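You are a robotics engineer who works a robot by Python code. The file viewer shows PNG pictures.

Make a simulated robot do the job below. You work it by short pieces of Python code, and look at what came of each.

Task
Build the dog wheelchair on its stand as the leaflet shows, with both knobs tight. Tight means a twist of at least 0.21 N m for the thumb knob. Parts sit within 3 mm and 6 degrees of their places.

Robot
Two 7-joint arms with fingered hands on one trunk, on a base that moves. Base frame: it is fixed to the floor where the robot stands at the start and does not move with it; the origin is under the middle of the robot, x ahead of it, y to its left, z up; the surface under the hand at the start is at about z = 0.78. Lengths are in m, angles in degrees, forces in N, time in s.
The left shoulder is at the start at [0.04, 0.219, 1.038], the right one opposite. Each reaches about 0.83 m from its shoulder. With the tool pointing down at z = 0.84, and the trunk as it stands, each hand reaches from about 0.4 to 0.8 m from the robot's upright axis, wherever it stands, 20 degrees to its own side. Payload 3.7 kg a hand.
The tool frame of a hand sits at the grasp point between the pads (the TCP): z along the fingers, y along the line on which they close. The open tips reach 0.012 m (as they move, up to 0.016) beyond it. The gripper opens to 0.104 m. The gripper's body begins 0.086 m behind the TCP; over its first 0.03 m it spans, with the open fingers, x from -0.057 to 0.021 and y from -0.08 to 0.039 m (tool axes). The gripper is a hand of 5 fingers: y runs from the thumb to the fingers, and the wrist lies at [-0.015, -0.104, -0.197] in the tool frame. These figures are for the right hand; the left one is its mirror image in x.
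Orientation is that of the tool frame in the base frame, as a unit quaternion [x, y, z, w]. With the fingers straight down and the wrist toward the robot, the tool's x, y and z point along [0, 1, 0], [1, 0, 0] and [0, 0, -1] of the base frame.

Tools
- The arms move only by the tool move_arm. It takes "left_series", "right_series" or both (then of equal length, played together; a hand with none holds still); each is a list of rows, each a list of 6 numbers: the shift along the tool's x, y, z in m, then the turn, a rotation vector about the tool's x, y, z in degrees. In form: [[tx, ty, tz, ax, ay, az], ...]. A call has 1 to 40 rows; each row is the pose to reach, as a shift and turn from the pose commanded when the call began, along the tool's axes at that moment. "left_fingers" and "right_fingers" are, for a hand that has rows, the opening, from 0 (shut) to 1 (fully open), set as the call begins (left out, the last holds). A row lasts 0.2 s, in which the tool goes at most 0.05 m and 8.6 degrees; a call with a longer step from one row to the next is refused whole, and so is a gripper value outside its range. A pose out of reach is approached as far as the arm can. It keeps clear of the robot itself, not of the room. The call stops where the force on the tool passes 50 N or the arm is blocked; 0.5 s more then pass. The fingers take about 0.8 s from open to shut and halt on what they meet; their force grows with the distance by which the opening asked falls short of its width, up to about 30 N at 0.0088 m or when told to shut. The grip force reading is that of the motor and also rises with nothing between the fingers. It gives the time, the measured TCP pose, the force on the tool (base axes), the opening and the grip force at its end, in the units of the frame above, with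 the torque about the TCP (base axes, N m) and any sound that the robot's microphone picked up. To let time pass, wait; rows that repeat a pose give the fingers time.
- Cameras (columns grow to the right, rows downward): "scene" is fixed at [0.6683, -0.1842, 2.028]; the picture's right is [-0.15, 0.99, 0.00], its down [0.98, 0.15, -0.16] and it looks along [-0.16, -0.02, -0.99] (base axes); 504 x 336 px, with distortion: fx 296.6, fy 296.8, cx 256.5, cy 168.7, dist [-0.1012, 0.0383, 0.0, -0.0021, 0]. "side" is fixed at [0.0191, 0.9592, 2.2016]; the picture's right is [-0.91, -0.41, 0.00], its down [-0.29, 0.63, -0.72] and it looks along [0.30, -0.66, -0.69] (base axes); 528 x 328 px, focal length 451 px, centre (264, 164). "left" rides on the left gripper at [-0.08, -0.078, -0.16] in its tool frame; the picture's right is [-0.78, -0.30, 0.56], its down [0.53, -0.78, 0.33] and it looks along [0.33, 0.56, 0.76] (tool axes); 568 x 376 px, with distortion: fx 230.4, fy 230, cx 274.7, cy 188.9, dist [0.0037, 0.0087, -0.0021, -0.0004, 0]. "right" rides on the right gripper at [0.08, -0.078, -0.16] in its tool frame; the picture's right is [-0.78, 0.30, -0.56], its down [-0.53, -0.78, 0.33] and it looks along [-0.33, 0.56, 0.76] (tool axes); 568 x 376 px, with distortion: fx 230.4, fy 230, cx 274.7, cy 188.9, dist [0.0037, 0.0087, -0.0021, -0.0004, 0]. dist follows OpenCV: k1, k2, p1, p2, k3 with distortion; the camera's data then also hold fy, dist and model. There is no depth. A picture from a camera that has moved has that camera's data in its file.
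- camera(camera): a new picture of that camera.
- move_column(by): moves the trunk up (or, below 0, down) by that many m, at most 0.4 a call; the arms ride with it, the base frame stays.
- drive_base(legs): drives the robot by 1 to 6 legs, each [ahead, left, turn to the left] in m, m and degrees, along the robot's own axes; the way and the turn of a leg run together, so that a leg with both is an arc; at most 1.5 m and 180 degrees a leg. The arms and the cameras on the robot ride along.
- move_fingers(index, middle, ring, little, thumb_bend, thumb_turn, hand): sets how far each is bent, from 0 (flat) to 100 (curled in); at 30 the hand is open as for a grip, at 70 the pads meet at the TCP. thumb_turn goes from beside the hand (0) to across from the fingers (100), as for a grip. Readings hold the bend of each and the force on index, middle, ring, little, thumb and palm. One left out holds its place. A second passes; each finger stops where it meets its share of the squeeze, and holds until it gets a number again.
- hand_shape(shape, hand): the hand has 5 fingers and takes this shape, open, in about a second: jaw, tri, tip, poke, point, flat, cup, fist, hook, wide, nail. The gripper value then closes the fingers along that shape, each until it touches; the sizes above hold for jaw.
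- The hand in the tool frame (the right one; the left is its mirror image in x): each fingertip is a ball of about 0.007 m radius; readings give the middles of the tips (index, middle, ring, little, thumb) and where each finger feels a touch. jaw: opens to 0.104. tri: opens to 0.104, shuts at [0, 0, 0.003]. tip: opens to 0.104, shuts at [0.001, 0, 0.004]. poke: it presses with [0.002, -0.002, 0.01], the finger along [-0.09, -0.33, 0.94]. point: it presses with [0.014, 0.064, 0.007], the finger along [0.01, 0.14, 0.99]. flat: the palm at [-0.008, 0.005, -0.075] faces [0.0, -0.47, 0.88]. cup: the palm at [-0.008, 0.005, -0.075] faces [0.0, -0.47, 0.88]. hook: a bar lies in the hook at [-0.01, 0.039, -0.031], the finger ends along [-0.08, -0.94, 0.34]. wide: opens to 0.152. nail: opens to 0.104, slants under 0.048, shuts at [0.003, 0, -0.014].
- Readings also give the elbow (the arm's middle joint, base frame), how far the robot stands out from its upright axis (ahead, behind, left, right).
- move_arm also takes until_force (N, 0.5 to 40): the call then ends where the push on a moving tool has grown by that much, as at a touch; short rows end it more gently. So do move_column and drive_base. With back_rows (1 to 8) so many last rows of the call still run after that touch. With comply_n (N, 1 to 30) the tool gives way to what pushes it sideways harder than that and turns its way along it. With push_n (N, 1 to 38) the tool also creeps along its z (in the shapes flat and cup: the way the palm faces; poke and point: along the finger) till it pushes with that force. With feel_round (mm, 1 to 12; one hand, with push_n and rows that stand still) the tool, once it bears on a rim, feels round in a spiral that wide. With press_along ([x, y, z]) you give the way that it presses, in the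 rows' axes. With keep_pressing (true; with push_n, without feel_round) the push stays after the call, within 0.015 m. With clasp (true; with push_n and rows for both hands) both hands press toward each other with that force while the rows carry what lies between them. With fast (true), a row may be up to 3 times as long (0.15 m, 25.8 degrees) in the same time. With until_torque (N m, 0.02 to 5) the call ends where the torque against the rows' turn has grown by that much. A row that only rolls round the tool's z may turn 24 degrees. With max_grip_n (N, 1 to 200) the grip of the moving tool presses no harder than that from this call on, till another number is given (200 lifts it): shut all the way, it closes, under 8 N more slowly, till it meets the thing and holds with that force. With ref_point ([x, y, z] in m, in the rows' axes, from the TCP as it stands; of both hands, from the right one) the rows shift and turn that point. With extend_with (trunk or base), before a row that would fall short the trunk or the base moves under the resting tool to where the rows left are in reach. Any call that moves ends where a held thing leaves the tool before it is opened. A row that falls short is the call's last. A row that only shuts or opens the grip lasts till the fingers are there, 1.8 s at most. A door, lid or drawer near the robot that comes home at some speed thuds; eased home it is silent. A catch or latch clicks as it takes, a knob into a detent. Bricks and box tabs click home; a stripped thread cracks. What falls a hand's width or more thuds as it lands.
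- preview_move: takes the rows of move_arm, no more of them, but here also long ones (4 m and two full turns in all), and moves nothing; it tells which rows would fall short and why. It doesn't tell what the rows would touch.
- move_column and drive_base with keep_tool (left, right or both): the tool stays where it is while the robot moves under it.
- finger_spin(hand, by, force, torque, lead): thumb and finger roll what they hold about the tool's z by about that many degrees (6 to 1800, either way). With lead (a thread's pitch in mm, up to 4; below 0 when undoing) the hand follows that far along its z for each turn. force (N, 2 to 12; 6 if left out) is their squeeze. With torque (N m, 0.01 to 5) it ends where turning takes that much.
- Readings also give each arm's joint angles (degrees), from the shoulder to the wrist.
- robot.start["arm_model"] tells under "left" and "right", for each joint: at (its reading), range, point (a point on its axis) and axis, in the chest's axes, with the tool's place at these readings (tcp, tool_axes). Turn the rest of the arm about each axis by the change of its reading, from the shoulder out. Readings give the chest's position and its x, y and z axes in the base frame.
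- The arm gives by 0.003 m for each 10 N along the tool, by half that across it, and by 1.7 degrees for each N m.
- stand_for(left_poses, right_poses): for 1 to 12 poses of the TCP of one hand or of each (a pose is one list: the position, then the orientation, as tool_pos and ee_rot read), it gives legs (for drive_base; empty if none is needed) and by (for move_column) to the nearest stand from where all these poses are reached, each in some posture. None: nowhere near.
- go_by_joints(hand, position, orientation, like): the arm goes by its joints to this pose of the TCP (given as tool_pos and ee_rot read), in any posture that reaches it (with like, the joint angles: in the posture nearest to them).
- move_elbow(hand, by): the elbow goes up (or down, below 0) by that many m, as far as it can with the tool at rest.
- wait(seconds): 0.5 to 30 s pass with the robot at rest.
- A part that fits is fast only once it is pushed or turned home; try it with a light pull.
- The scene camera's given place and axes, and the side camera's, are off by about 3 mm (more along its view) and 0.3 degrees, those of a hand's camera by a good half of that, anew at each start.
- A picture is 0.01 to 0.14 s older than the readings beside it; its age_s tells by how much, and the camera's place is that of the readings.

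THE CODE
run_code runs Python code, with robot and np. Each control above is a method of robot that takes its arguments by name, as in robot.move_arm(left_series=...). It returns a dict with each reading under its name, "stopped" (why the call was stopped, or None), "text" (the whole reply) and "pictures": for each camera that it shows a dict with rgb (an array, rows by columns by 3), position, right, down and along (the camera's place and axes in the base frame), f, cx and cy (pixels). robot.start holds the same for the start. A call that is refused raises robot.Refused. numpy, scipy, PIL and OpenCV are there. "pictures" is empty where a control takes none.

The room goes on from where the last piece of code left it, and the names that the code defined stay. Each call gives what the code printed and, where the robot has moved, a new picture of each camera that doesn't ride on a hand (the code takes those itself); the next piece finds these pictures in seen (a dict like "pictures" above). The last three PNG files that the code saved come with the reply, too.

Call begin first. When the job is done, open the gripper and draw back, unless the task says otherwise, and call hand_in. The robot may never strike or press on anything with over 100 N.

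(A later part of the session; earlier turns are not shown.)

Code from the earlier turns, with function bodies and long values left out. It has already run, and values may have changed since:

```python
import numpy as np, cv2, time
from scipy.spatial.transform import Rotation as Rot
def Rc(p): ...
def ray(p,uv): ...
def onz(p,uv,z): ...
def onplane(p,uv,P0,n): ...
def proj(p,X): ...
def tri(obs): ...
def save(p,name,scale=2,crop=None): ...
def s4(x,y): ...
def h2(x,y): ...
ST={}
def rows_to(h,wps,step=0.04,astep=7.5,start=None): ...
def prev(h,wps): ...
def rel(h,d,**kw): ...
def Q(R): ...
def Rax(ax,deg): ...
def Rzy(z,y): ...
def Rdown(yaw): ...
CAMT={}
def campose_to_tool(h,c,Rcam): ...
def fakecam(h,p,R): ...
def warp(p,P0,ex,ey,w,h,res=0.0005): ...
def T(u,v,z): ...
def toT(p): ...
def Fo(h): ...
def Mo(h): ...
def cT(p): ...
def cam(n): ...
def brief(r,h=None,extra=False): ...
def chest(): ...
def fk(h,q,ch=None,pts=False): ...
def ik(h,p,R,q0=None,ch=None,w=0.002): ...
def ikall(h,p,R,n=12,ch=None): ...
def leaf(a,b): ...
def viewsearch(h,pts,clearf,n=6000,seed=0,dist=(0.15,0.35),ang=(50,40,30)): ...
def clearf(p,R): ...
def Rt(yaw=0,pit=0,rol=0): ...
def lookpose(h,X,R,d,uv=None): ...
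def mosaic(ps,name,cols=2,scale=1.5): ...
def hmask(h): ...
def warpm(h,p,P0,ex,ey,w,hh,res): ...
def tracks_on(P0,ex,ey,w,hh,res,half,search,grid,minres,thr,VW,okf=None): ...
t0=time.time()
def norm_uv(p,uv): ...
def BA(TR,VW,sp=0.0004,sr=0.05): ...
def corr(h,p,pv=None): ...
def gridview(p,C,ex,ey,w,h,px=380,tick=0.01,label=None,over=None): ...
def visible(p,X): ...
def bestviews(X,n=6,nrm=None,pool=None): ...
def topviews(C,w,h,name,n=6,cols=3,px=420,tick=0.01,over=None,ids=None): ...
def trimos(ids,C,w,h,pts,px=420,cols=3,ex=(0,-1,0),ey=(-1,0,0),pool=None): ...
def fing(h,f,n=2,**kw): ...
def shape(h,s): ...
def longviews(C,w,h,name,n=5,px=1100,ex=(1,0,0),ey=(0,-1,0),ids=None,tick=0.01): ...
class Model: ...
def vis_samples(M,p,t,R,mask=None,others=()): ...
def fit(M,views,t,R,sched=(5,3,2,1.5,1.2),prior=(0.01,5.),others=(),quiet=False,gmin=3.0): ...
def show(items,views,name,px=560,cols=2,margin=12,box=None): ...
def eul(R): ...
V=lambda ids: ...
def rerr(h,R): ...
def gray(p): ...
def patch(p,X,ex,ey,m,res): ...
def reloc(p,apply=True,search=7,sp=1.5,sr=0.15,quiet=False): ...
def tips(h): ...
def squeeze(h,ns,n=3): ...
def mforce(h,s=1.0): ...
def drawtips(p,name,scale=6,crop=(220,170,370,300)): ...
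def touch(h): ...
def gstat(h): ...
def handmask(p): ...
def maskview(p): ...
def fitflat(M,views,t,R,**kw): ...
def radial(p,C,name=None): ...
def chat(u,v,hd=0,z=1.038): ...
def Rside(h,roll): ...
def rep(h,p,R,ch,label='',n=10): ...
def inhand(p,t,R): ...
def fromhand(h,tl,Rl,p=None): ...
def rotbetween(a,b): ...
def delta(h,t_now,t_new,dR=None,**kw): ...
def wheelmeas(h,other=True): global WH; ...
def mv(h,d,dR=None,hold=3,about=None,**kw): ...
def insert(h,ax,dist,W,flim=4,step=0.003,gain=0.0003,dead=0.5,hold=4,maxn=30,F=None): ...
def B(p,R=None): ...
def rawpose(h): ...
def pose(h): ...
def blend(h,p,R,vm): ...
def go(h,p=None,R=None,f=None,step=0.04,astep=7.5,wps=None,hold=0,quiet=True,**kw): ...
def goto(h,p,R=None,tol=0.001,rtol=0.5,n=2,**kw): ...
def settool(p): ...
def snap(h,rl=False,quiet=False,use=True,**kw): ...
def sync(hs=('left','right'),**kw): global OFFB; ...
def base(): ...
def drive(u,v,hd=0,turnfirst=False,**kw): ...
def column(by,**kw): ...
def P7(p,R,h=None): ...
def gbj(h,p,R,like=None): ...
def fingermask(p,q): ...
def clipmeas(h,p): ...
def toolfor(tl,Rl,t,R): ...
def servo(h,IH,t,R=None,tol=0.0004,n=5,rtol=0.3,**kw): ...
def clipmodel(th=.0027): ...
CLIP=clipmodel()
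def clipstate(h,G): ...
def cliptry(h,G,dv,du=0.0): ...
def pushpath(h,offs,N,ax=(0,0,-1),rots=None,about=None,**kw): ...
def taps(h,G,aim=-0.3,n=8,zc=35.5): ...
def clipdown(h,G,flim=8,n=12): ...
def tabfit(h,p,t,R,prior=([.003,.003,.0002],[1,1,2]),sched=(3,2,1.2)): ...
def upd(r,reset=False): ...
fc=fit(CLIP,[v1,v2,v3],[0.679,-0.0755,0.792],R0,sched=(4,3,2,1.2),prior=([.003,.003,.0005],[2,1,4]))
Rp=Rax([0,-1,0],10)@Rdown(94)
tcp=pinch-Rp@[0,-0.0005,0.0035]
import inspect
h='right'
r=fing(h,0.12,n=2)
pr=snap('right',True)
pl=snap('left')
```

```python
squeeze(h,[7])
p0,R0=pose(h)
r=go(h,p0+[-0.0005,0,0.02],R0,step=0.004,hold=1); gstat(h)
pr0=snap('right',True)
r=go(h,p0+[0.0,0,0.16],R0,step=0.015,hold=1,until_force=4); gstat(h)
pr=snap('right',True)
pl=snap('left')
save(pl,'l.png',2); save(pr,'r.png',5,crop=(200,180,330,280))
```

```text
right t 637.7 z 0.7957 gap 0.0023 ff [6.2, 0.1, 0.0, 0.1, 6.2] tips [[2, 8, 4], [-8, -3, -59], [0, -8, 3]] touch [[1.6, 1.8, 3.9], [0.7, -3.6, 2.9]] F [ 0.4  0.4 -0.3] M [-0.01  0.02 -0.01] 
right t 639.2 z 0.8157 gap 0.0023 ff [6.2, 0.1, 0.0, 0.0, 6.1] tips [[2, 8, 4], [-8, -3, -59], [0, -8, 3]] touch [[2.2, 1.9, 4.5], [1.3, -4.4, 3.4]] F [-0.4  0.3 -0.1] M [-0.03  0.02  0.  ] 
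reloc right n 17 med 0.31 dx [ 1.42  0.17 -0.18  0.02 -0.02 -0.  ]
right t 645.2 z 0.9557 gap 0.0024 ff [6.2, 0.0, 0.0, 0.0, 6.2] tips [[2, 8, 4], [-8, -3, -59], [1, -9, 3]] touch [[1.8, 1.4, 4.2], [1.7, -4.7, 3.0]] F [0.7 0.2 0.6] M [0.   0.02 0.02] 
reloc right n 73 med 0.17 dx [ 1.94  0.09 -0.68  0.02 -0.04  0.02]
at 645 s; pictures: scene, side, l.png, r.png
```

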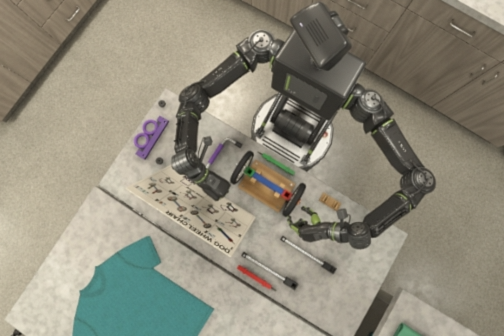

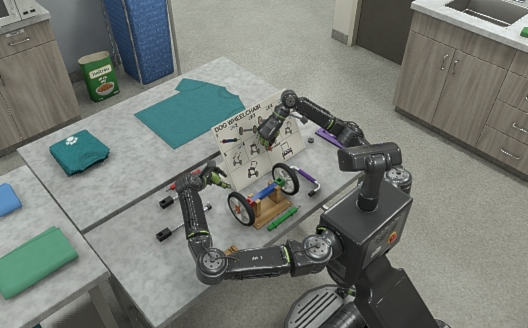

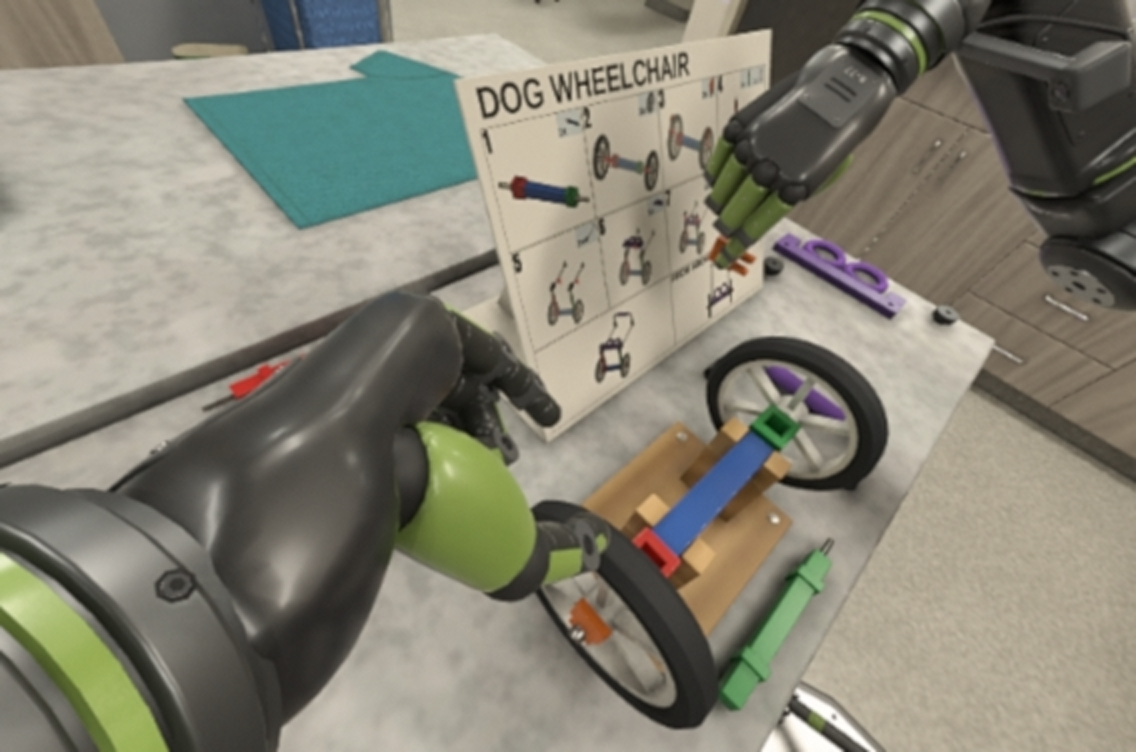

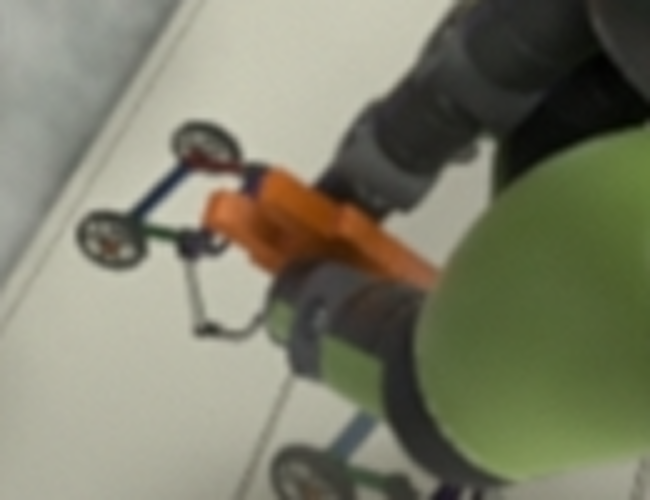

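```python
p0,R0=pose(h)
r=go(h,[0.60,-0.12,1.06],R0,step=0.02,hold=1); gstat(h)
print(ST['right_joint angles'] if 'right_joint angles' in ST else [k for k in ST if k.startswith('right')])
Rq=Rax([0,-1,0],95)@Rdown(90)
print(Rq)
for b in [(-0.1,0.45),(-0.1,0.55),(-0.15,0.5),(-0.2,0.5),(-0.1,0.65)]:
    rep('right',np.array([0.4665,0.3433,0.812]),Rq,chat(b[0],b[1],0,ST['chest'][2] if 'chest' in ST else None) if False else chat(b[0],b[1],0),str(b))
```

```text
right t 647.2 z 1.0588 gap 0.0027 ff [6.7, 0.0, 0.0, 0.0, 6.8] tips [[2, 8, 4], [-8, -3, -59], [1, -10, 3]] touch [[1.8, 1.3, 4.6], [1.9, -4.8, 3.1]] F [ 0.2 -0.7 -0.5] M [ 0.   -0.01  0.  ] 
[93.0, 29.4, -46.7, 77.3, 102.4, -101.4, -41.8]
[[ 0.0872 -0.      0.9962]
 [ 0.      1.      0.    ]
 [-0.9962  0.      0.0872]]
(-0.1, 0.45) right [(39, [12, 26, -26, 105, -115, 11, 52], 'elb', [0.02, 0.1, 0.76]), (39, [20, 37, -42, 105, -39, -5, -13], 'elb', [0.04, 0.05, 0.8])]
(-0.1, 0.55) right [(41, [6, 31, -10, 103, -75, 23, 17], 'elb', [-0.01, 0.17, 0.77]), (41, [28, 57, -54, 103, -118, -16, 82], 'elb', [0.04, 0.07, 0.88])]
(-0.15, 0.5) right [(50, [19, 29, -24, 94, -75, 15, 18], 'elb', [-0.0, 0.13, 0.78]), (50, [55, 50, -84, 94, -91, -25, 65], 'elb', [0.07, 0.05, 0.91])]
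(-0.2, 0.5) right [(58, [36, 35, -45, 81, -7, 10, -37], 'elb', [0.01, 0.11, 0.83]), (53, [65, 44, -94, 81, -97, -28, 79], 'elb', [0.06, 0.08, 0.93])]
(-0.1, 0.65) right [(50, [4, 35, 3, 94, -60, 37, 6], 'elb', [-0.02, 0.25, 0.78]), (45, [58, 70, -93, 94, -119, -37, 99], 'elb', [0.04, 0.14, 0.97])]
at 647 s; pictures: scene, side
```

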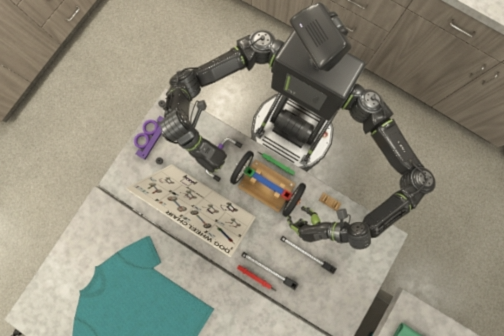

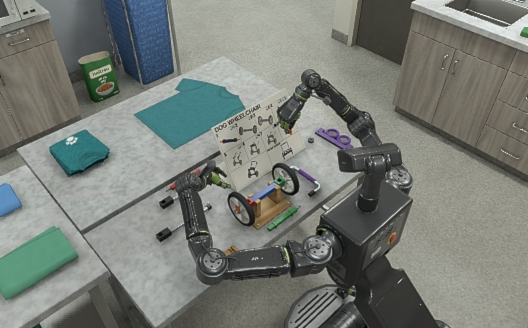

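```python
r=go('left',[0.58,0.26,1.05],Rt(-25,0,-30),step=0.02)
drive(-0.15,0.0); drive(-0.15,0.5)
gstat('right')
print(pose('left')[0],pose('right')[0])
pl=snap('left'); pr=snap('right')
save(pl,'l.png',2); save(pr,'r.png',2)
```

```text
base [-0.1489 -0.0036 -0.2   ] 
base [-0.1469  0.5112 -0.9   ] 
right t 653.9 z 1.0577 gap 0.0018 ff [6.2, 0.1, 0.0, 0.1, 6.0] tips [[2, 7, 4], [-8, -3, -59], [0, -8, 2]] touch [[0.7, 3.0, 3.8], [-0.5, -3.3, 3.2]] F [-0.8  0.4  0.6] M [0.01 0.02 0.01] 
[0.3345 0.7677 1.0522] [0.3517 0.3864 1.0577]
at 654 s; pictures: scene, side, l.png, r.png
```

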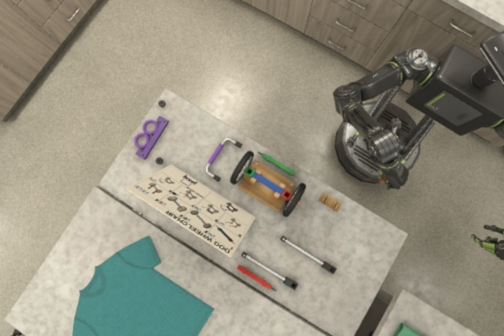

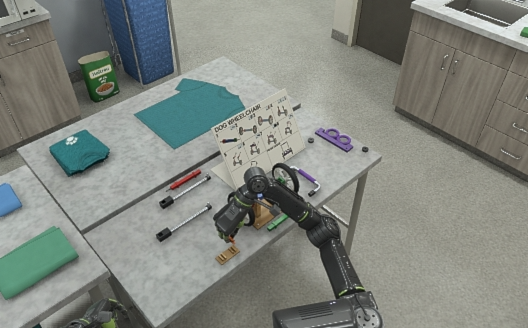

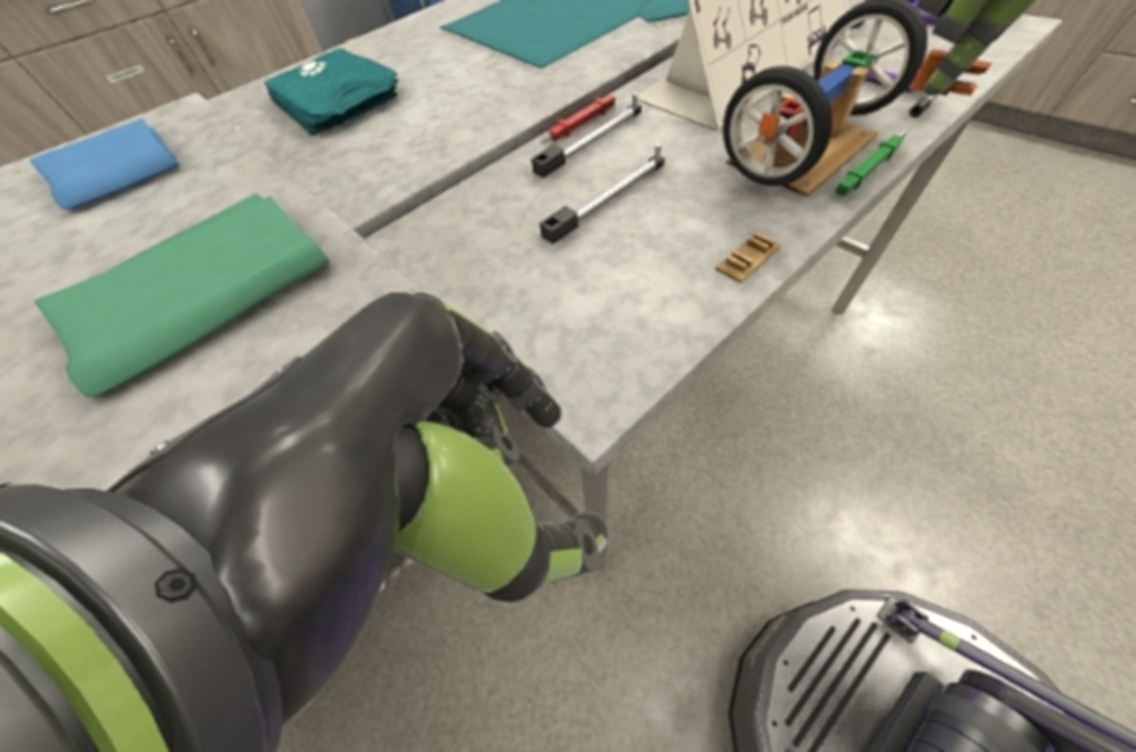

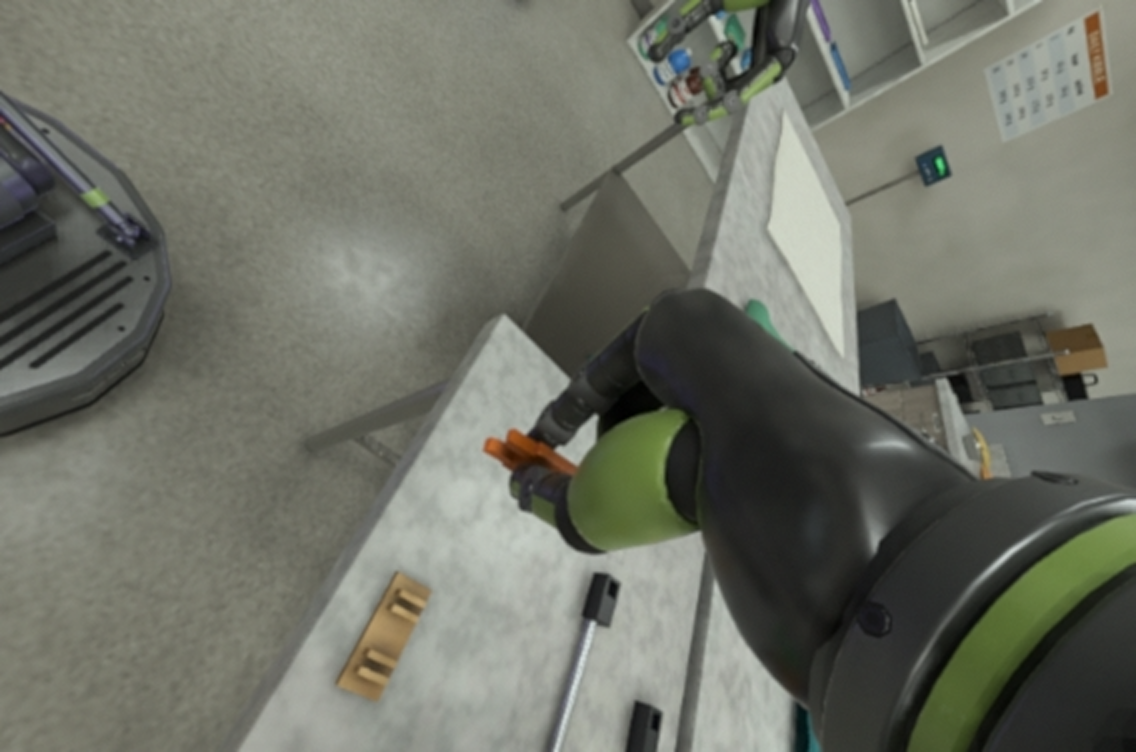

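```python
sync()
p0,R0=pose(h)
Rq=Rax([0,-1,0],90)@Rdown(90)
wps=[(np.array([0.46,0.35,1.03]),R0),(np.array([0.47,0.343,0.98]),Rax([0,-1,0],50)@Rdown(90)),(np.array([0.47,0.343,0.95]),Rq)]
print(prev(h,wps))
print(prev(h,wps+[(np.array([0.4665,0.343,0.812]),Rq)]))
```

```text
reloc: few 0
reloc right n 9 med 0.15 dx [ 2.4  -0.74  1.41 -0.   -0.03 -0.02]
OFFB [ 1.3 -0.4  0.6]
every row is in reach
right fingertips at the last pose, as now bent (base frame): [[0.573, 0.142, 0.948], [0.511, 0.157, 0.957], [0.505, 0.158, 0.974], [0.5, 0.159, 0.986], [0.565, 0.128, 0.949]]
{'stopped': None, 'text': 'every row is in reach\nright fingertips at the last pose, as now bent (base frame): [[0.573, 0.142, 0.948], [0.511, 0.157, 0.957], [0.505, 0.158, 0.974], [0.5, 0.159, 0.986], [0.565, 0.128, 0.949]]', 'every row is in reach': '', 'right fingertips at the last pose, as now bent (base frame)': [[0.573, 0.142, 0.948], [0.511, 0.157, 0.957], [0.505, 0.158, 0.974], [0.5, 0.159, 0.986], [0.565, 0.128, 0.949]], 'pictures': {}}
every row is in reach
right fingertips at the last pose, as now bent (base frame): [[0.57, 0.143, 0.81], [0.508, 0.158, 0.819], [0.502, 0.16, 0.836], [0.497, 0.161, 0.848], [0.562, 0.129, 0.811]]
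{'stopped': None, 'text': 'every row is in reach\nright fingertips at the last pose, as now bent (base frame): [[0.57, 0.143, 0.81], [0.508, 0.158, 0.819], [0.502, 0.16, 0.836], [0.497, 0.161, 0.848], [0.562, 0.129, 0.811]]', 'every row is in reach': '', 'right fingertips at the last pose, as now bent (base frame)': [[0.57, 0.143, 0.81], [0.508, 0.158, 0.819], [0.502, 0.16, 0.836], [0.497, 0.161, 0.848], [0.562, 0.129, 0.811]], 'pictures': {}}
at 654 s; pictures: scene, side
```

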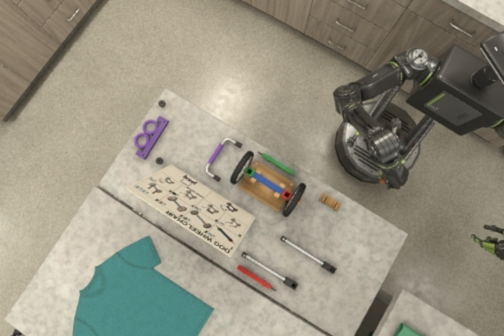

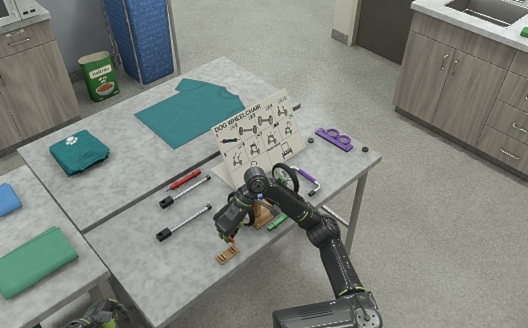

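```python
r=go(h,wps=wps,step=0.02,astep=5,hold=1); gstat(h)
print(ST['right_joint angles'] if 'right_joint angles' in ST else [ (k,ST[k]) for k in ST if 'joint' in k], [ (k,ST[k]) for k in ST if 'elbow' in k])
S=np.array([0.4665,0.3433,0.80])
for yaw,pit,rol in [(-25,0,-45),(-60,0,0),(-60,-10,0),(-45,-15,0),(-90,0,0),(-30,-10,0),(-70,-20,0)]:
    for uv in [(400,120),(370,170),(420,200)]:
        Rl=Rt(yaw,pit,rol);p=lookpose('left',S,Rl,0.22,uv);c=p+Rl@CAMT['left'][0]
        print((yaw,pit,rol),uv,'tcp',p.round(3),'cam',c.round(3))
```

```text
right t 658.9 z 0.949 gap 0.0027 ff [6.7, 0.1, 0.0, 0.0, 6.7] tips [[2, 7, 4], [-8, -3, -59], [0, -9, 3]] touch [[0.7, 1.7, 4.3], [0.6, -4.1, 3.4]] F [ 0.2  0.8 -0.7] M [-0.01  0.01  0.03] 
[44.4, 48.7, -41.3, 108.1, 49.3, -18.4, -74.6] [('left_elbow', [0.4269, 0.9162, 1.0869]), ('right_elbow', [0.0704, 0.0414, 0.88])]
(-25, 0, -45) (400, 120) tcp [0.474 0.453 0.726] cam [0.428 0.538 0.895]
(-25, 0, -45) (370, 170) tcp [0.482 0.43  0.765] cam [0.436 0.515 0.934]
(-25, 0, -45) (420, 200) tcp [0.527 0.434 0.762] cam [0.481 0.519 0.932]
(-60, 0, 0) (400, 120) tcp [0.555 0.44  0.82 ] cam [0.448 0.468 0.98 ]
(-60, 0, 0) (370, 170) tcp [0.529 0.406 0.835] cam [0.421 0.433 0.996]
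(-60, 0, 0) (420, 200) tcp [0.564 0.381 0.85 ] cam [0.456 0.408 1.01 ]
(-60, -10, 0) (400, 120) tcp [0.557 0.437 0.827] cam [0.465 0.439 0.998]
(-60, -10, 0) (370, 170) tcp [0.532 0.4   0.839] cam [0.439 0.403 1.01 ]
(-60, -10, 0) (420, 200) tcp [0.568 0.374 0.846] cam [0.475 0.376 1.017]
(-45, -15, 0) (400, 120) tcp [0.532 0.455 0.83 ] cam [0.452 0.423 1.005]
(-45, -15, 0) (370, 170) tcp [0.517 0.413 0.84 ] cam [0.438 0.38  1.015]
(-45, -15, 0) (420, 200) tcp [0.559 0.396 0.844] cam [0.48  0.364 1.019]
(-90, 0, 0) (400, 120) tcp [0.592 0.383 0.82 ] cam [0.513 0.46  0.98 ]
(-90, 0, 0) (370, 170) tcp [0.552 0.366 0.835] cam [0.472 0.444 0.996]
(-90, 0, 0) (420, 200) tcp [0.569 0.327 0.85 ] cam [0.49  0.405 1.01 ]
(-30, -10, 0) (400, 120) tcp [0.498 0.47  0.827] cam [0.417 0.425 0.998]
(-30, -10, 0) (370, 170) tcp [0.495 0.425 0.839] cam [0.413 0.381 1.01 ]
(-30, -10, 0) (420, 200) tcp [0.539 0.42  0.846] cam [0.458 0.376 1.017]
(-70, -20, 0) (400, 120) tcp [0.574 0.415 0.833] cam [0.493 0.404 1.01 ]
(-70, -20, 0) (370, 170) tcp [0.543 0.382 0.841] cam [0.463 0.371 1.018]
(-70, -20, 0) (420, 200) tcp [0.574 0.348 0.841] cam [0.494 0.338 1.018]
at 659 s; pictures: scene, side
```

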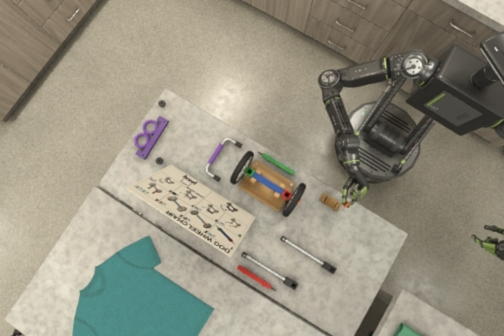

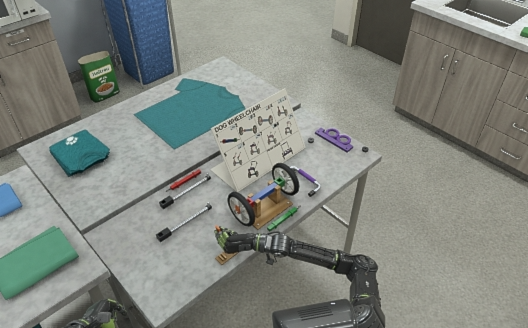

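```python
r=go(h,[0.4665,0.3433,0.86],Rq,step=0.015,hold=1,until_force=4); gstat(h)
Rl=Rt(-60,5,0)
w=[(np.array([0.45,0.56,1.02]),Rt(-45,5,-10)),(np.array([0.56,0.45,0.90]),Rl)]
x=prev('left',w)
x=prev('left',w+[(np.array([0.56,0.44,0.84]),Rl)])
```

```text
right t 662.9 z 0.8587 gap 0.0033 ff [6.7, 0.0, 0.0, 0.1, 6.8] tips [[2, 7, 4], [-8, -3, -59], [0, -10, 2]] touch [[0.6, 3.2, 3.8], [0.8, -3.5, 2.8]] F [-0.3  0.2 -0.4] M [ 0.05 -0.02 -0.01] 
left hand would fall short: row 8 (row 8: the arm is stretched; short by 0.045 m and 4.0 degrees; no clear posture reaches the last pose from here; it does with the base 0.1 m ahead and 0.0 to the left; it does with the tool turned by [-18.0, -24.0, 2.0] degrees about the base axes; with extend_with the robot looks for a place from which the rows are in reach)
left fingertips at the last pose, as now bent (base frame): [[0.693, 0.175, 0.898], [0.697, 0.211, 0.946], [0.713, 0.217, 0.955], [0.725, 0.221, 0.961], [0.686, 0.231, 0.894]]
left hand would fall short: row 8, 9, 10 (row 8: the arm is stretched; short by 0.045 m and 4.0 degrees; no clear posture reaches the last pose from here; it does with the base 0.1 m ahead and 0.0 to the left; it does with the tool turned by [-18.0, -24.0, 2.0] degrees about the base axes; with extend_with the robot looks for a place from which the rows are in reach)
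left fingertips at the last pose, as now bent (base frame): [[0.69, 0.165, 0.838], [0.693, 0.201, 0.886], [0.709, 0.207, 0.895], [0.721, 0.211, 0.901], [0.682, 0.222, 0.834]]
at 663 s; pictures: scene, side
```

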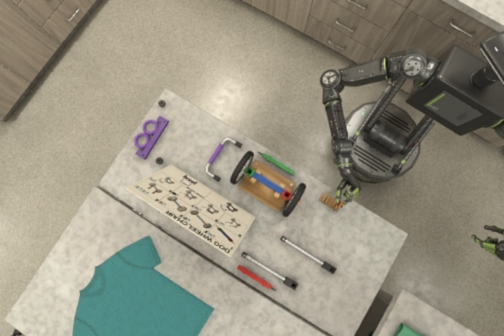

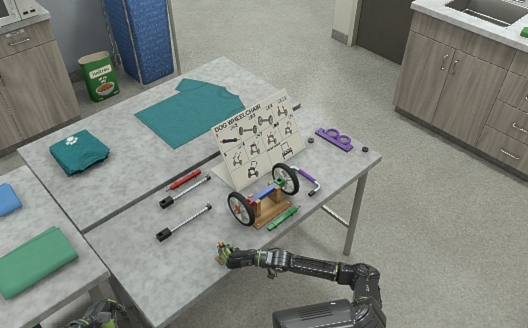

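```python
r=upd(robot.drive_base(legs=[[0.08,0,0]],keep_tool='right'),True);print(base(),r['stopped'],pose('right')[0],pose('left')[0]);gstat(h)
Rl=Rt(-55,5,0)
w=[(np.array([0.47,0.58,1.02]),Rt(-45,5,-10)),(np.array([0.545,0.46,0.89]),Rl)]
x=prev('left',w)
if 'every row' in x['text']:
    r=go('left',wps=w,step=0.025,hold=2)
    sync(('left',))
    pl=snap('left',True); pr=snap('right')
    save(pl,'l.png',2); save(pr,'r.png',2)
```

```text
[-0.068   0.5141 -1.    ] None [0.4662 0.3425 0.8602] [0.4141 0.7676 1.0518]
right t 665.2 z 0.8602 gap 0.0033 ff [6.7, 0.0, 0.0, 0.1, 6.7] tips [[2, 7, 4], [-8, -3, -59], [0, -10, 2]] touch [[1.1, 3.6, 4.6], [1.4, -2.9, 3.0]] F [ 1.1  0.3 -0.4] M [ 0.01  0.   -0.04] 
every row is in reach
left fingertips at the last pose, as now bent (base frame): [[0.686, 0.189, 0.888], [0.686, 0.225, 0.936], [0.702, 0.232, 0.944], [0.713, 0.237, 0.95], [0.673, 0.244, 0.884]]
reloc left n 28 med 0.36 dx [-1.33  1.03 -1.29 -0.02  0.   -0.07]
OFFB [0.4 0.1 0.2]
reloc left n 26 med 0.32 dx [-0.44  0.47 -0.72  0.01 -0.   -0.08]
at 670 s; pictures: scene, side, l.png, r.png
```

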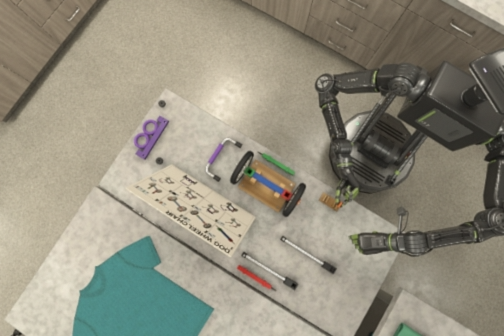

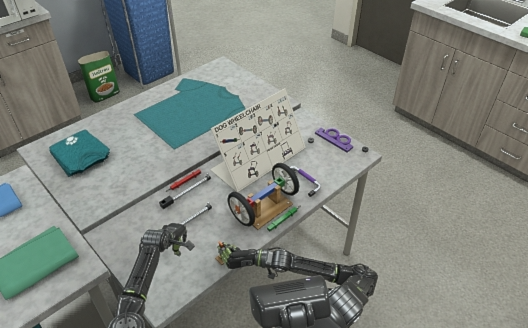

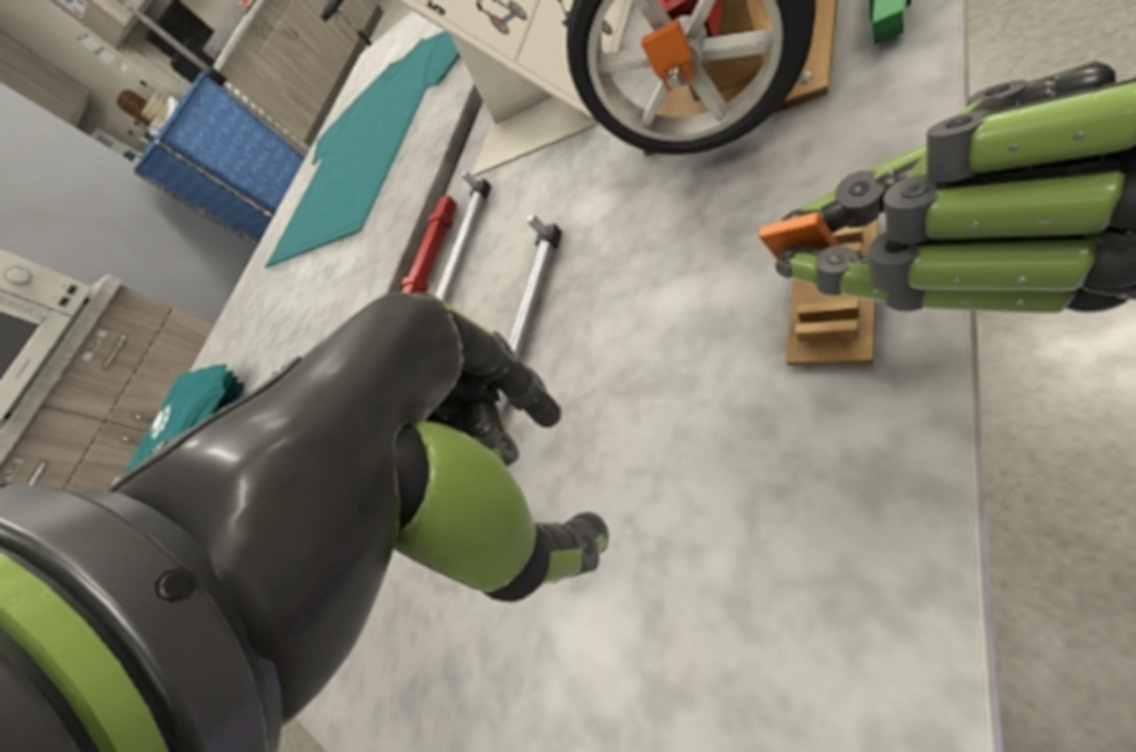

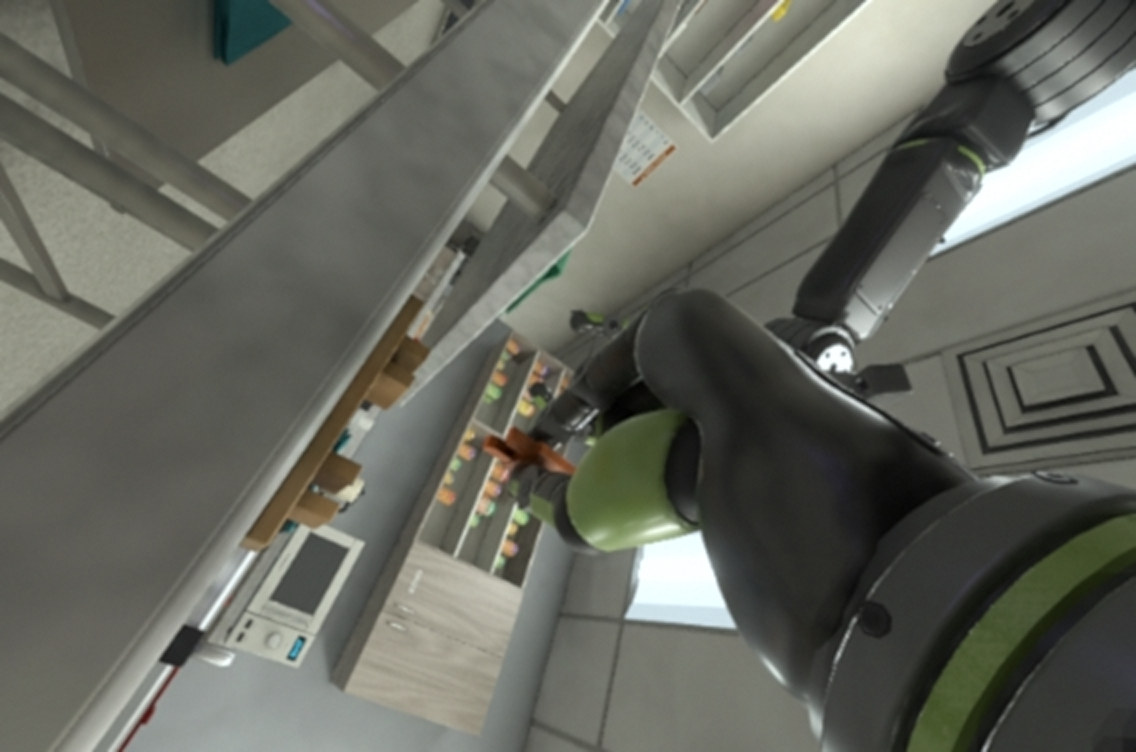

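```python
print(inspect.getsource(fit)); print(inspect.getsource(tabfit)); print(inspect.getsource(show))
p0,R0=pr['tool']
t0=p0+np.array([0.004,0,0.015]);R00=Rax([0,0,1],-10)@Rax([0,1,0],10)
show([(CLIP,t0,R00)],[pl,pr],'a.png',600,2)
save(pl,'l.png',8,crop=(365,85,455,190))
```

```text
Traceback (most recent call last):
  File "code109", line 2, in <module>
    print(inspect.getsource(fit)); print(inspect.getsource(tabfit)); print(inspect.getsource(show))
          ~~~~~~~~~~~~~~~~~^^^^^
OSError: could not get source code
at 670 s; pictures: none, as the robot has not moved
```

```python
p0,R0=pr['tool']
t0=p0+np.array([0.004,0,0.015]);R00=Rax([0,0,1],-10)@Rax([0,1,0],10)
show([(CLIP,t0,R00)],[pl,pr],'a.png',600,2)
save(pl,'l.png',8,crop=(365,85,455,190))
print(p0, pl['position'], [k for k in pl])
```

```text
[0.4646 0.3428 0.8587] [0.428  0.4871 1.0416] ['position', 'right', 'down', 'along', 'f', 'cx', 'cy', 'fy', 'dist', 'model', 'age_s', 'rgb', 'T', 'tool', 'corr', 'hand', 'pv', 'tips', 'shape', 'mask', 'g', 'tool0', 'dx']
at 670 s; pictures: a.png, l.png
```

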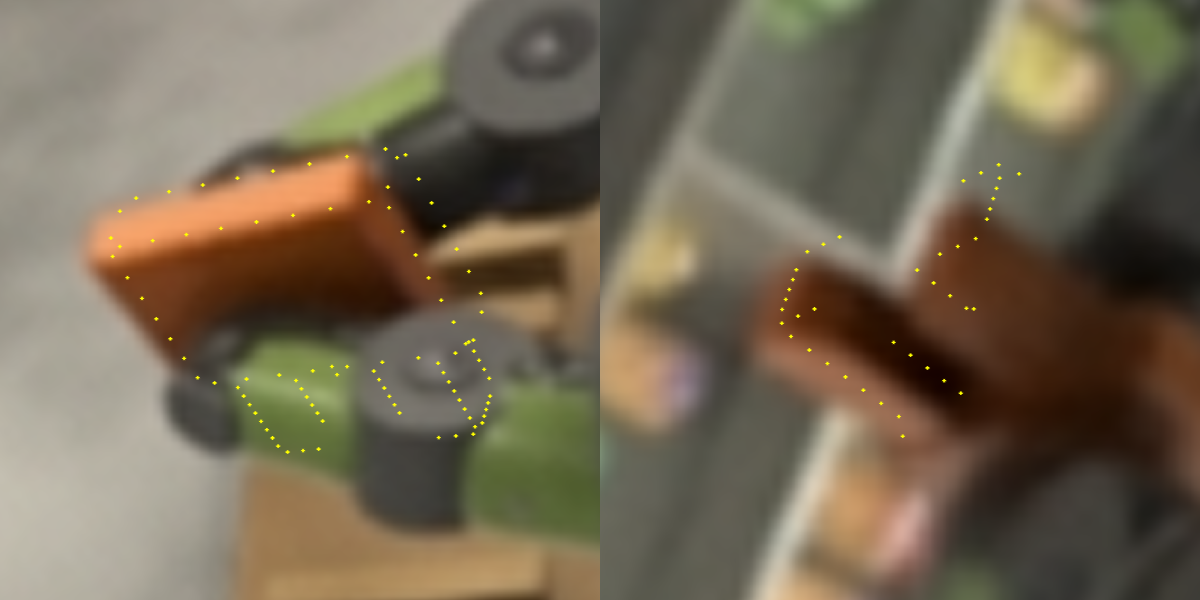

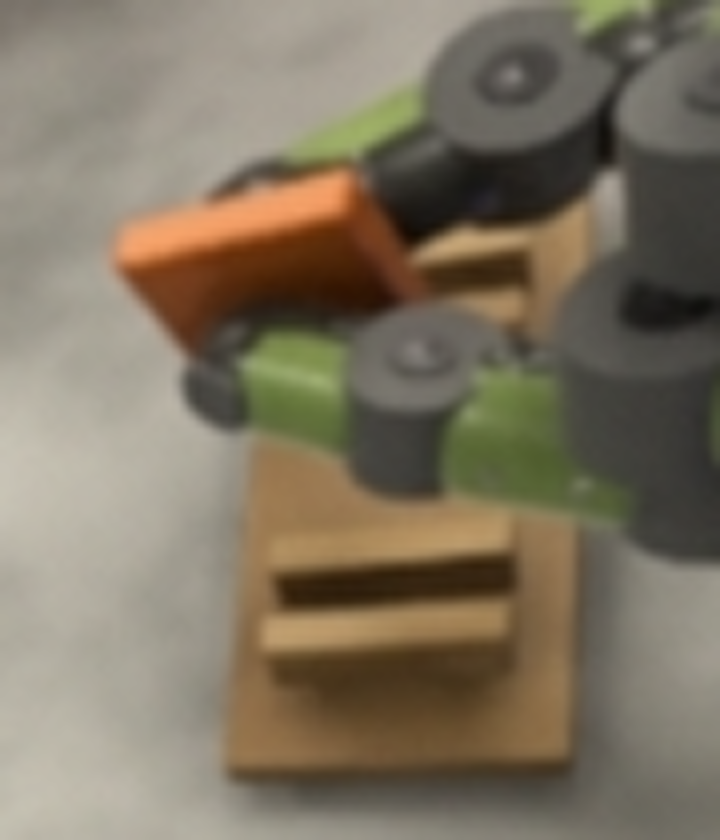

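```python
t1=t0+[0.002,0.0,0.0];
res=fit(CLIP,[pl,pr],t1,R00,sched=(3,2,1.5,1.2),prior=(0.003,4.0))
print(res[0],eul(res[1]) ,Rot.from_matrix(res[1]).as_euler('zyx',degrees=True))
show([(CLIP,res[0],res[1])],[pl,pr],'a.png',600,2)
```

```text
fit n 125 med 0.35 inl 0.6 t [0.471  0.3432 0.8734] d [ 0.48  0.4  -0.27 -2.03 -0.94  4.27] sd [0.16 0.19 0.16 0.35 0.4  0.63]
[0.471  0.3432 0.8734] [-6.04  8.79 -1.9 ] [-5.8147  8.9369 -0.9808]
at 670 s; pictures: a.png
```

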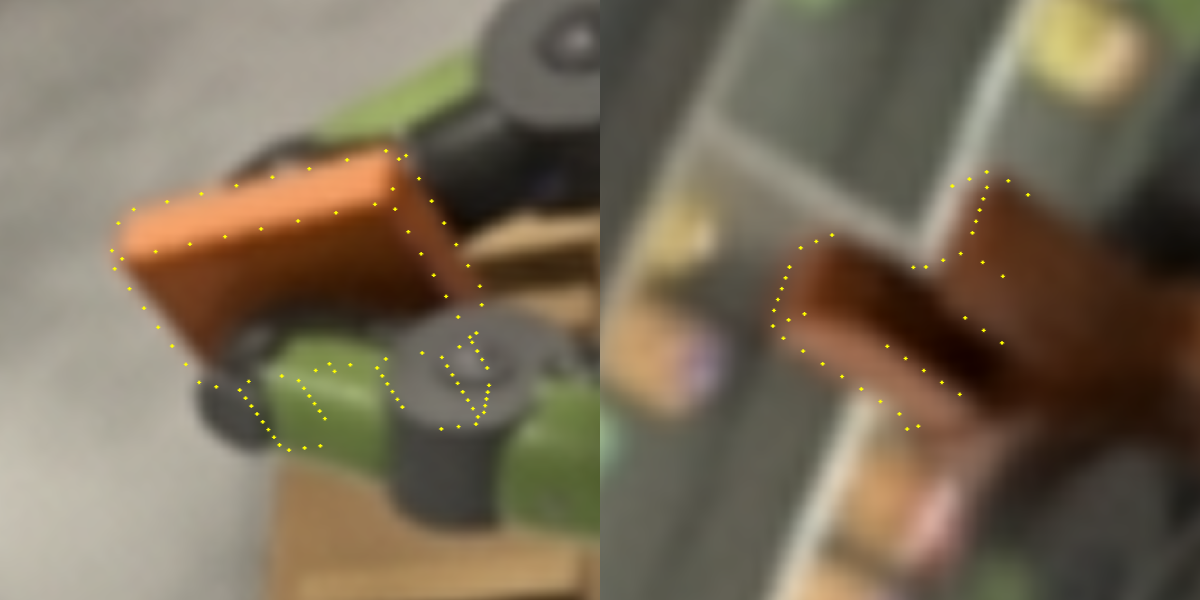

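```python
tc,Rc=res[0],res[1]
C2=inhand(pr,tc,Rc);print(C2)
Rw=Rax([0,1,0],4)
tw=np.array([0.4665+0.0012,0.3433,0.8212+0.018])
r=delta(h,tc,tw,Rw@Rc.T,hold=2,until_force=3)
gstat(h)
def clipfit():
    pl=snap('left',True,quiet=True); pr=snap('right');fingermask(pl,pr)
    t,R=fromhand('right',*C2,p=pr)
    res=fit(CLIP,[pl,pr],t,R,sched=(3,2,1.5,1.2),prior=(0.002,2.0))
    print(res[0],eul(res[1]))
    return res,pl,pr
res,pl,pr=clipfit()
SL=Model()
SL.box([0,0.0055,0.790],[0.030,0.005,0.010]) if False else None
show([(CLIP,res[0],res[1])],[pl,pr],'a.png',600,2,margin=25)
save(pr,'r.png',2)
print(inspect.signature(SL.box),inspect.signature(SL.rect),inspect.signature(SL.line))
```

```text
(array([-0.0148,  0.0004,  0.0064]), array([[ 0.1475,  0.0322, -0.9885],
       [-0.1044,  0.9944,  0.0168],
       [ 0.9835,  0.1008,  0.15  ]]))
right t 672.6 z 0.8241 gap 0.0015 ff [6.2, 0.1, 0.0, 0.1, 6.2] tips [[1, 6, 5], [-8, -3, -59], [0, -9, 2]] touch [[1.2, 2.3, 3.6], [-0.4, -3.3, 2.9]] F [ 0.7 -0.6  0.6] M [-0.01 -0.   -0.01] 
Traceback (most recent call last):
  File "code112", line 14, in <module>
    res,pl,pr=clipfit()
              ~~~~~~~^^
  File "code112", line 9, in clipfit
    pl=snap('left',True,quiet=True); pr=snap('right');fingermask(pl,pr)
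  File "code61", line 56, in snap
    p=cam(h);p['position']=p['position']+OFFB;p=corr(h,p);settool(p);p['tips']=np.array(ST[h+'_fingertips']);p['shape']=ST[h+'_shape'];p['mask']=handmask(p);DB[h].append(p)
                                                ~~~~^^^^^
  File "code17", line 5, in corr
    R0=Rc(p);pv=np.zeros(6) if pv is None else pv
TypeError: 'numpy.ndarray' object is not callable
at 673 s; pictures: scene, side
```

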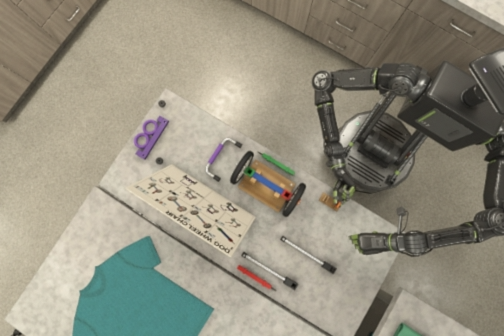

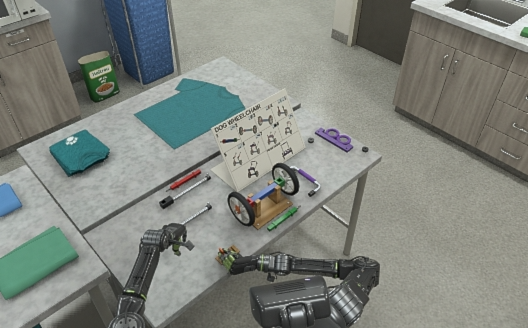

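```python
import types,dis,builtins
def Rc(p): return np.stack([p['right'],p['down'],p['along']],1)
G_=globals()
def used_globals():
    out={}
    def walk(co,name):
        for ins in dis.get_instructions(co):
            if ins.opname in('LOAD_GLOBAL',): out.setdefault(ins.argval,set()).add(name)
        for c in co.co_consts:
            if isinstance(c,types.CodeType): walk(c,name)
    for k,v in list(G_.items()):
        if isinstance(v,types.FunctionType) and v.__globals__ is G_: walk(v.__code__,k)
        if isinstance(v,type) and k=='Model':
            for kk,vv in v.__dict__.items():
                if isinstance(vv,types.FunctionType): walk(vv.__code__,'Model.'+kk)
    return out
UG=used_globals()
print({k:type(G_.get(k)).__name__ for k in UG if not hasattr(builtins,k)})
print(UG['Rc'])
q=snap('left');c=cam('left');print(Rc(q).round(3),Rc(c).round(3))
q=snap('left',True)
```

```text
{'cv2': 'module', 'np': 'module', 'Image': 'module', 'Kd': 'function', 'U': 'function', 'Rc': 'function', 'ray': 'function', 'HEARD': 'list', '_upd': 'function', 'EST': 'dict', 'RT': 'ndarray', 'Rot': 'type', 'robot': 'Robot', 'pose': 'function', 'rows_to': 'function', 'upd': 'function', 'go': 'function', 'cT': 'function', 'Rax': 'function', 'Rzy': 'function', 'CAMT': 'dict', 'pl': 'dict', 'proj': 'function', 'eu': 'ndarray', 'ev': 'ndarray', 'ez': 'ndarray', 'ST': 'dict', 'P7': 'function', 'OFFB': 'ndarray', 'Q': 'function', 'AM': 'dict', 'chest': 'function', 'least_squares': 'function', 'fk': 'function', 'ik': 'function', 'TLt': 'ndarray', 'dnt': 'ndarray', 'handpoly': 'ndarray', 'Rdown': 'function', 'fakecam': 'function', 'hb': 'ndarray', 'lnt': 'ndarray', 'cam': 'function', 'corr': 'function', 'settool': 'function', 'handmask': 'function', 'DB': 'dict', 'reloc': 'function', 'blend':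 'function', 'save': 'function', 'HM': 'dict', 'warpm': 'function', 'norm_uv': 'function', 'lil_matrix': 'ABCMeta', 'HE': 'dict', 'warp': 'function', 'VW': 'list', 'visible': 'function', 'bestviews': 'function', 'mosaic': 'function', 'gridview': 'function', 'tri': 'function', 'vis_samples': 'function', 'map_coordinates': 'function', 'rerr': 'function', 'Fo': 'function', 'base': 'function', 'gray': 'function', 'MAP': 'list', 'patch': 'function', 'tips': 'function', 'touch': 'function', 'Mo': 'function', 'fing': 'function', 'gstat': 'function', 'snap': 'function', 'OFF': 'dict', 'fit': 'function', 'ikall': 'function', 'WHEEL': 'Model', 'fromhand': 'function', 'WH': 'tuple', 'inhand': 'function', 'AC': 'ndarray', 'AY': 'ndarray', 'AX': 'ndarray', 'mforce': 'function', 'mv': 'function', 'MOUNT': 'dict', 'Model': 'type', 'CH': 'tuple', 'delta': 'function', 'servo': 'function', 'clipstate': 'function', 'TAB': 'Model', 'rawpose': 'function', 'fingermask': 'function', 'C2': 'tuple', 'CLIP': 'Model', 'eul': 'function', 'G_': 'dict', 'types': 'module', 'dis': 'module'}
{'corr', 'ray', 'warpm', 'visible', 'vis_samples', 'reloc', 'settool', 'proj', 'BA'}
[[-0.779  0.009  0.626]
 [-0.245  0.916 -0.318]
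 [-0.577 -0.401 -0.712]] [[-0.779  0.007  0.627]
 [-0.246  0.917 -0.315]
 [-0.577 -0.399 -0.712]]
reloc left n 32 med 0.26 dx [-0.69  0.45 -0.64  0.01  0.01 -0.07]
at 673 s; pictures: none, as the robot has not moved
```

```python
PROT={k:G_[k] for k in UG if isinstance(G_.get(k),types.FunctionType)}
res,pl,pr=clipfit()
show([(CLIP,res[0],res[1])],[pl,pr],'a.png',600,2,margin=25)
save(pr,'r.png',2)
SL=Model();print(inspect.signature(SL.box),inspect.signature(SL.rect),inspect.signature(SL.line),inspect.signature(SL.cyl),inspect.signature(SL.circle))
```

```text
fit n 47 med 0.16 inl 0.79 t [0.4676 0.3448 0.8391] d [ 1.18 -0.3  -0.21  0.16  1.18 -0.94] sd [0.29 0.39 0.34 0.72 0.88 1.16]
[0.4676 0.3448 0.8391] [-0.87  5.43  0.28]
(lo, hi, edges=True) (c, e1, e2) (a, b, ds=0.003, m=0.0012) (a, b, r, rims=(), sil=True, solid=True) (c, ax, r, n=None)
at 673 s; pictures: a.png, r.png
```

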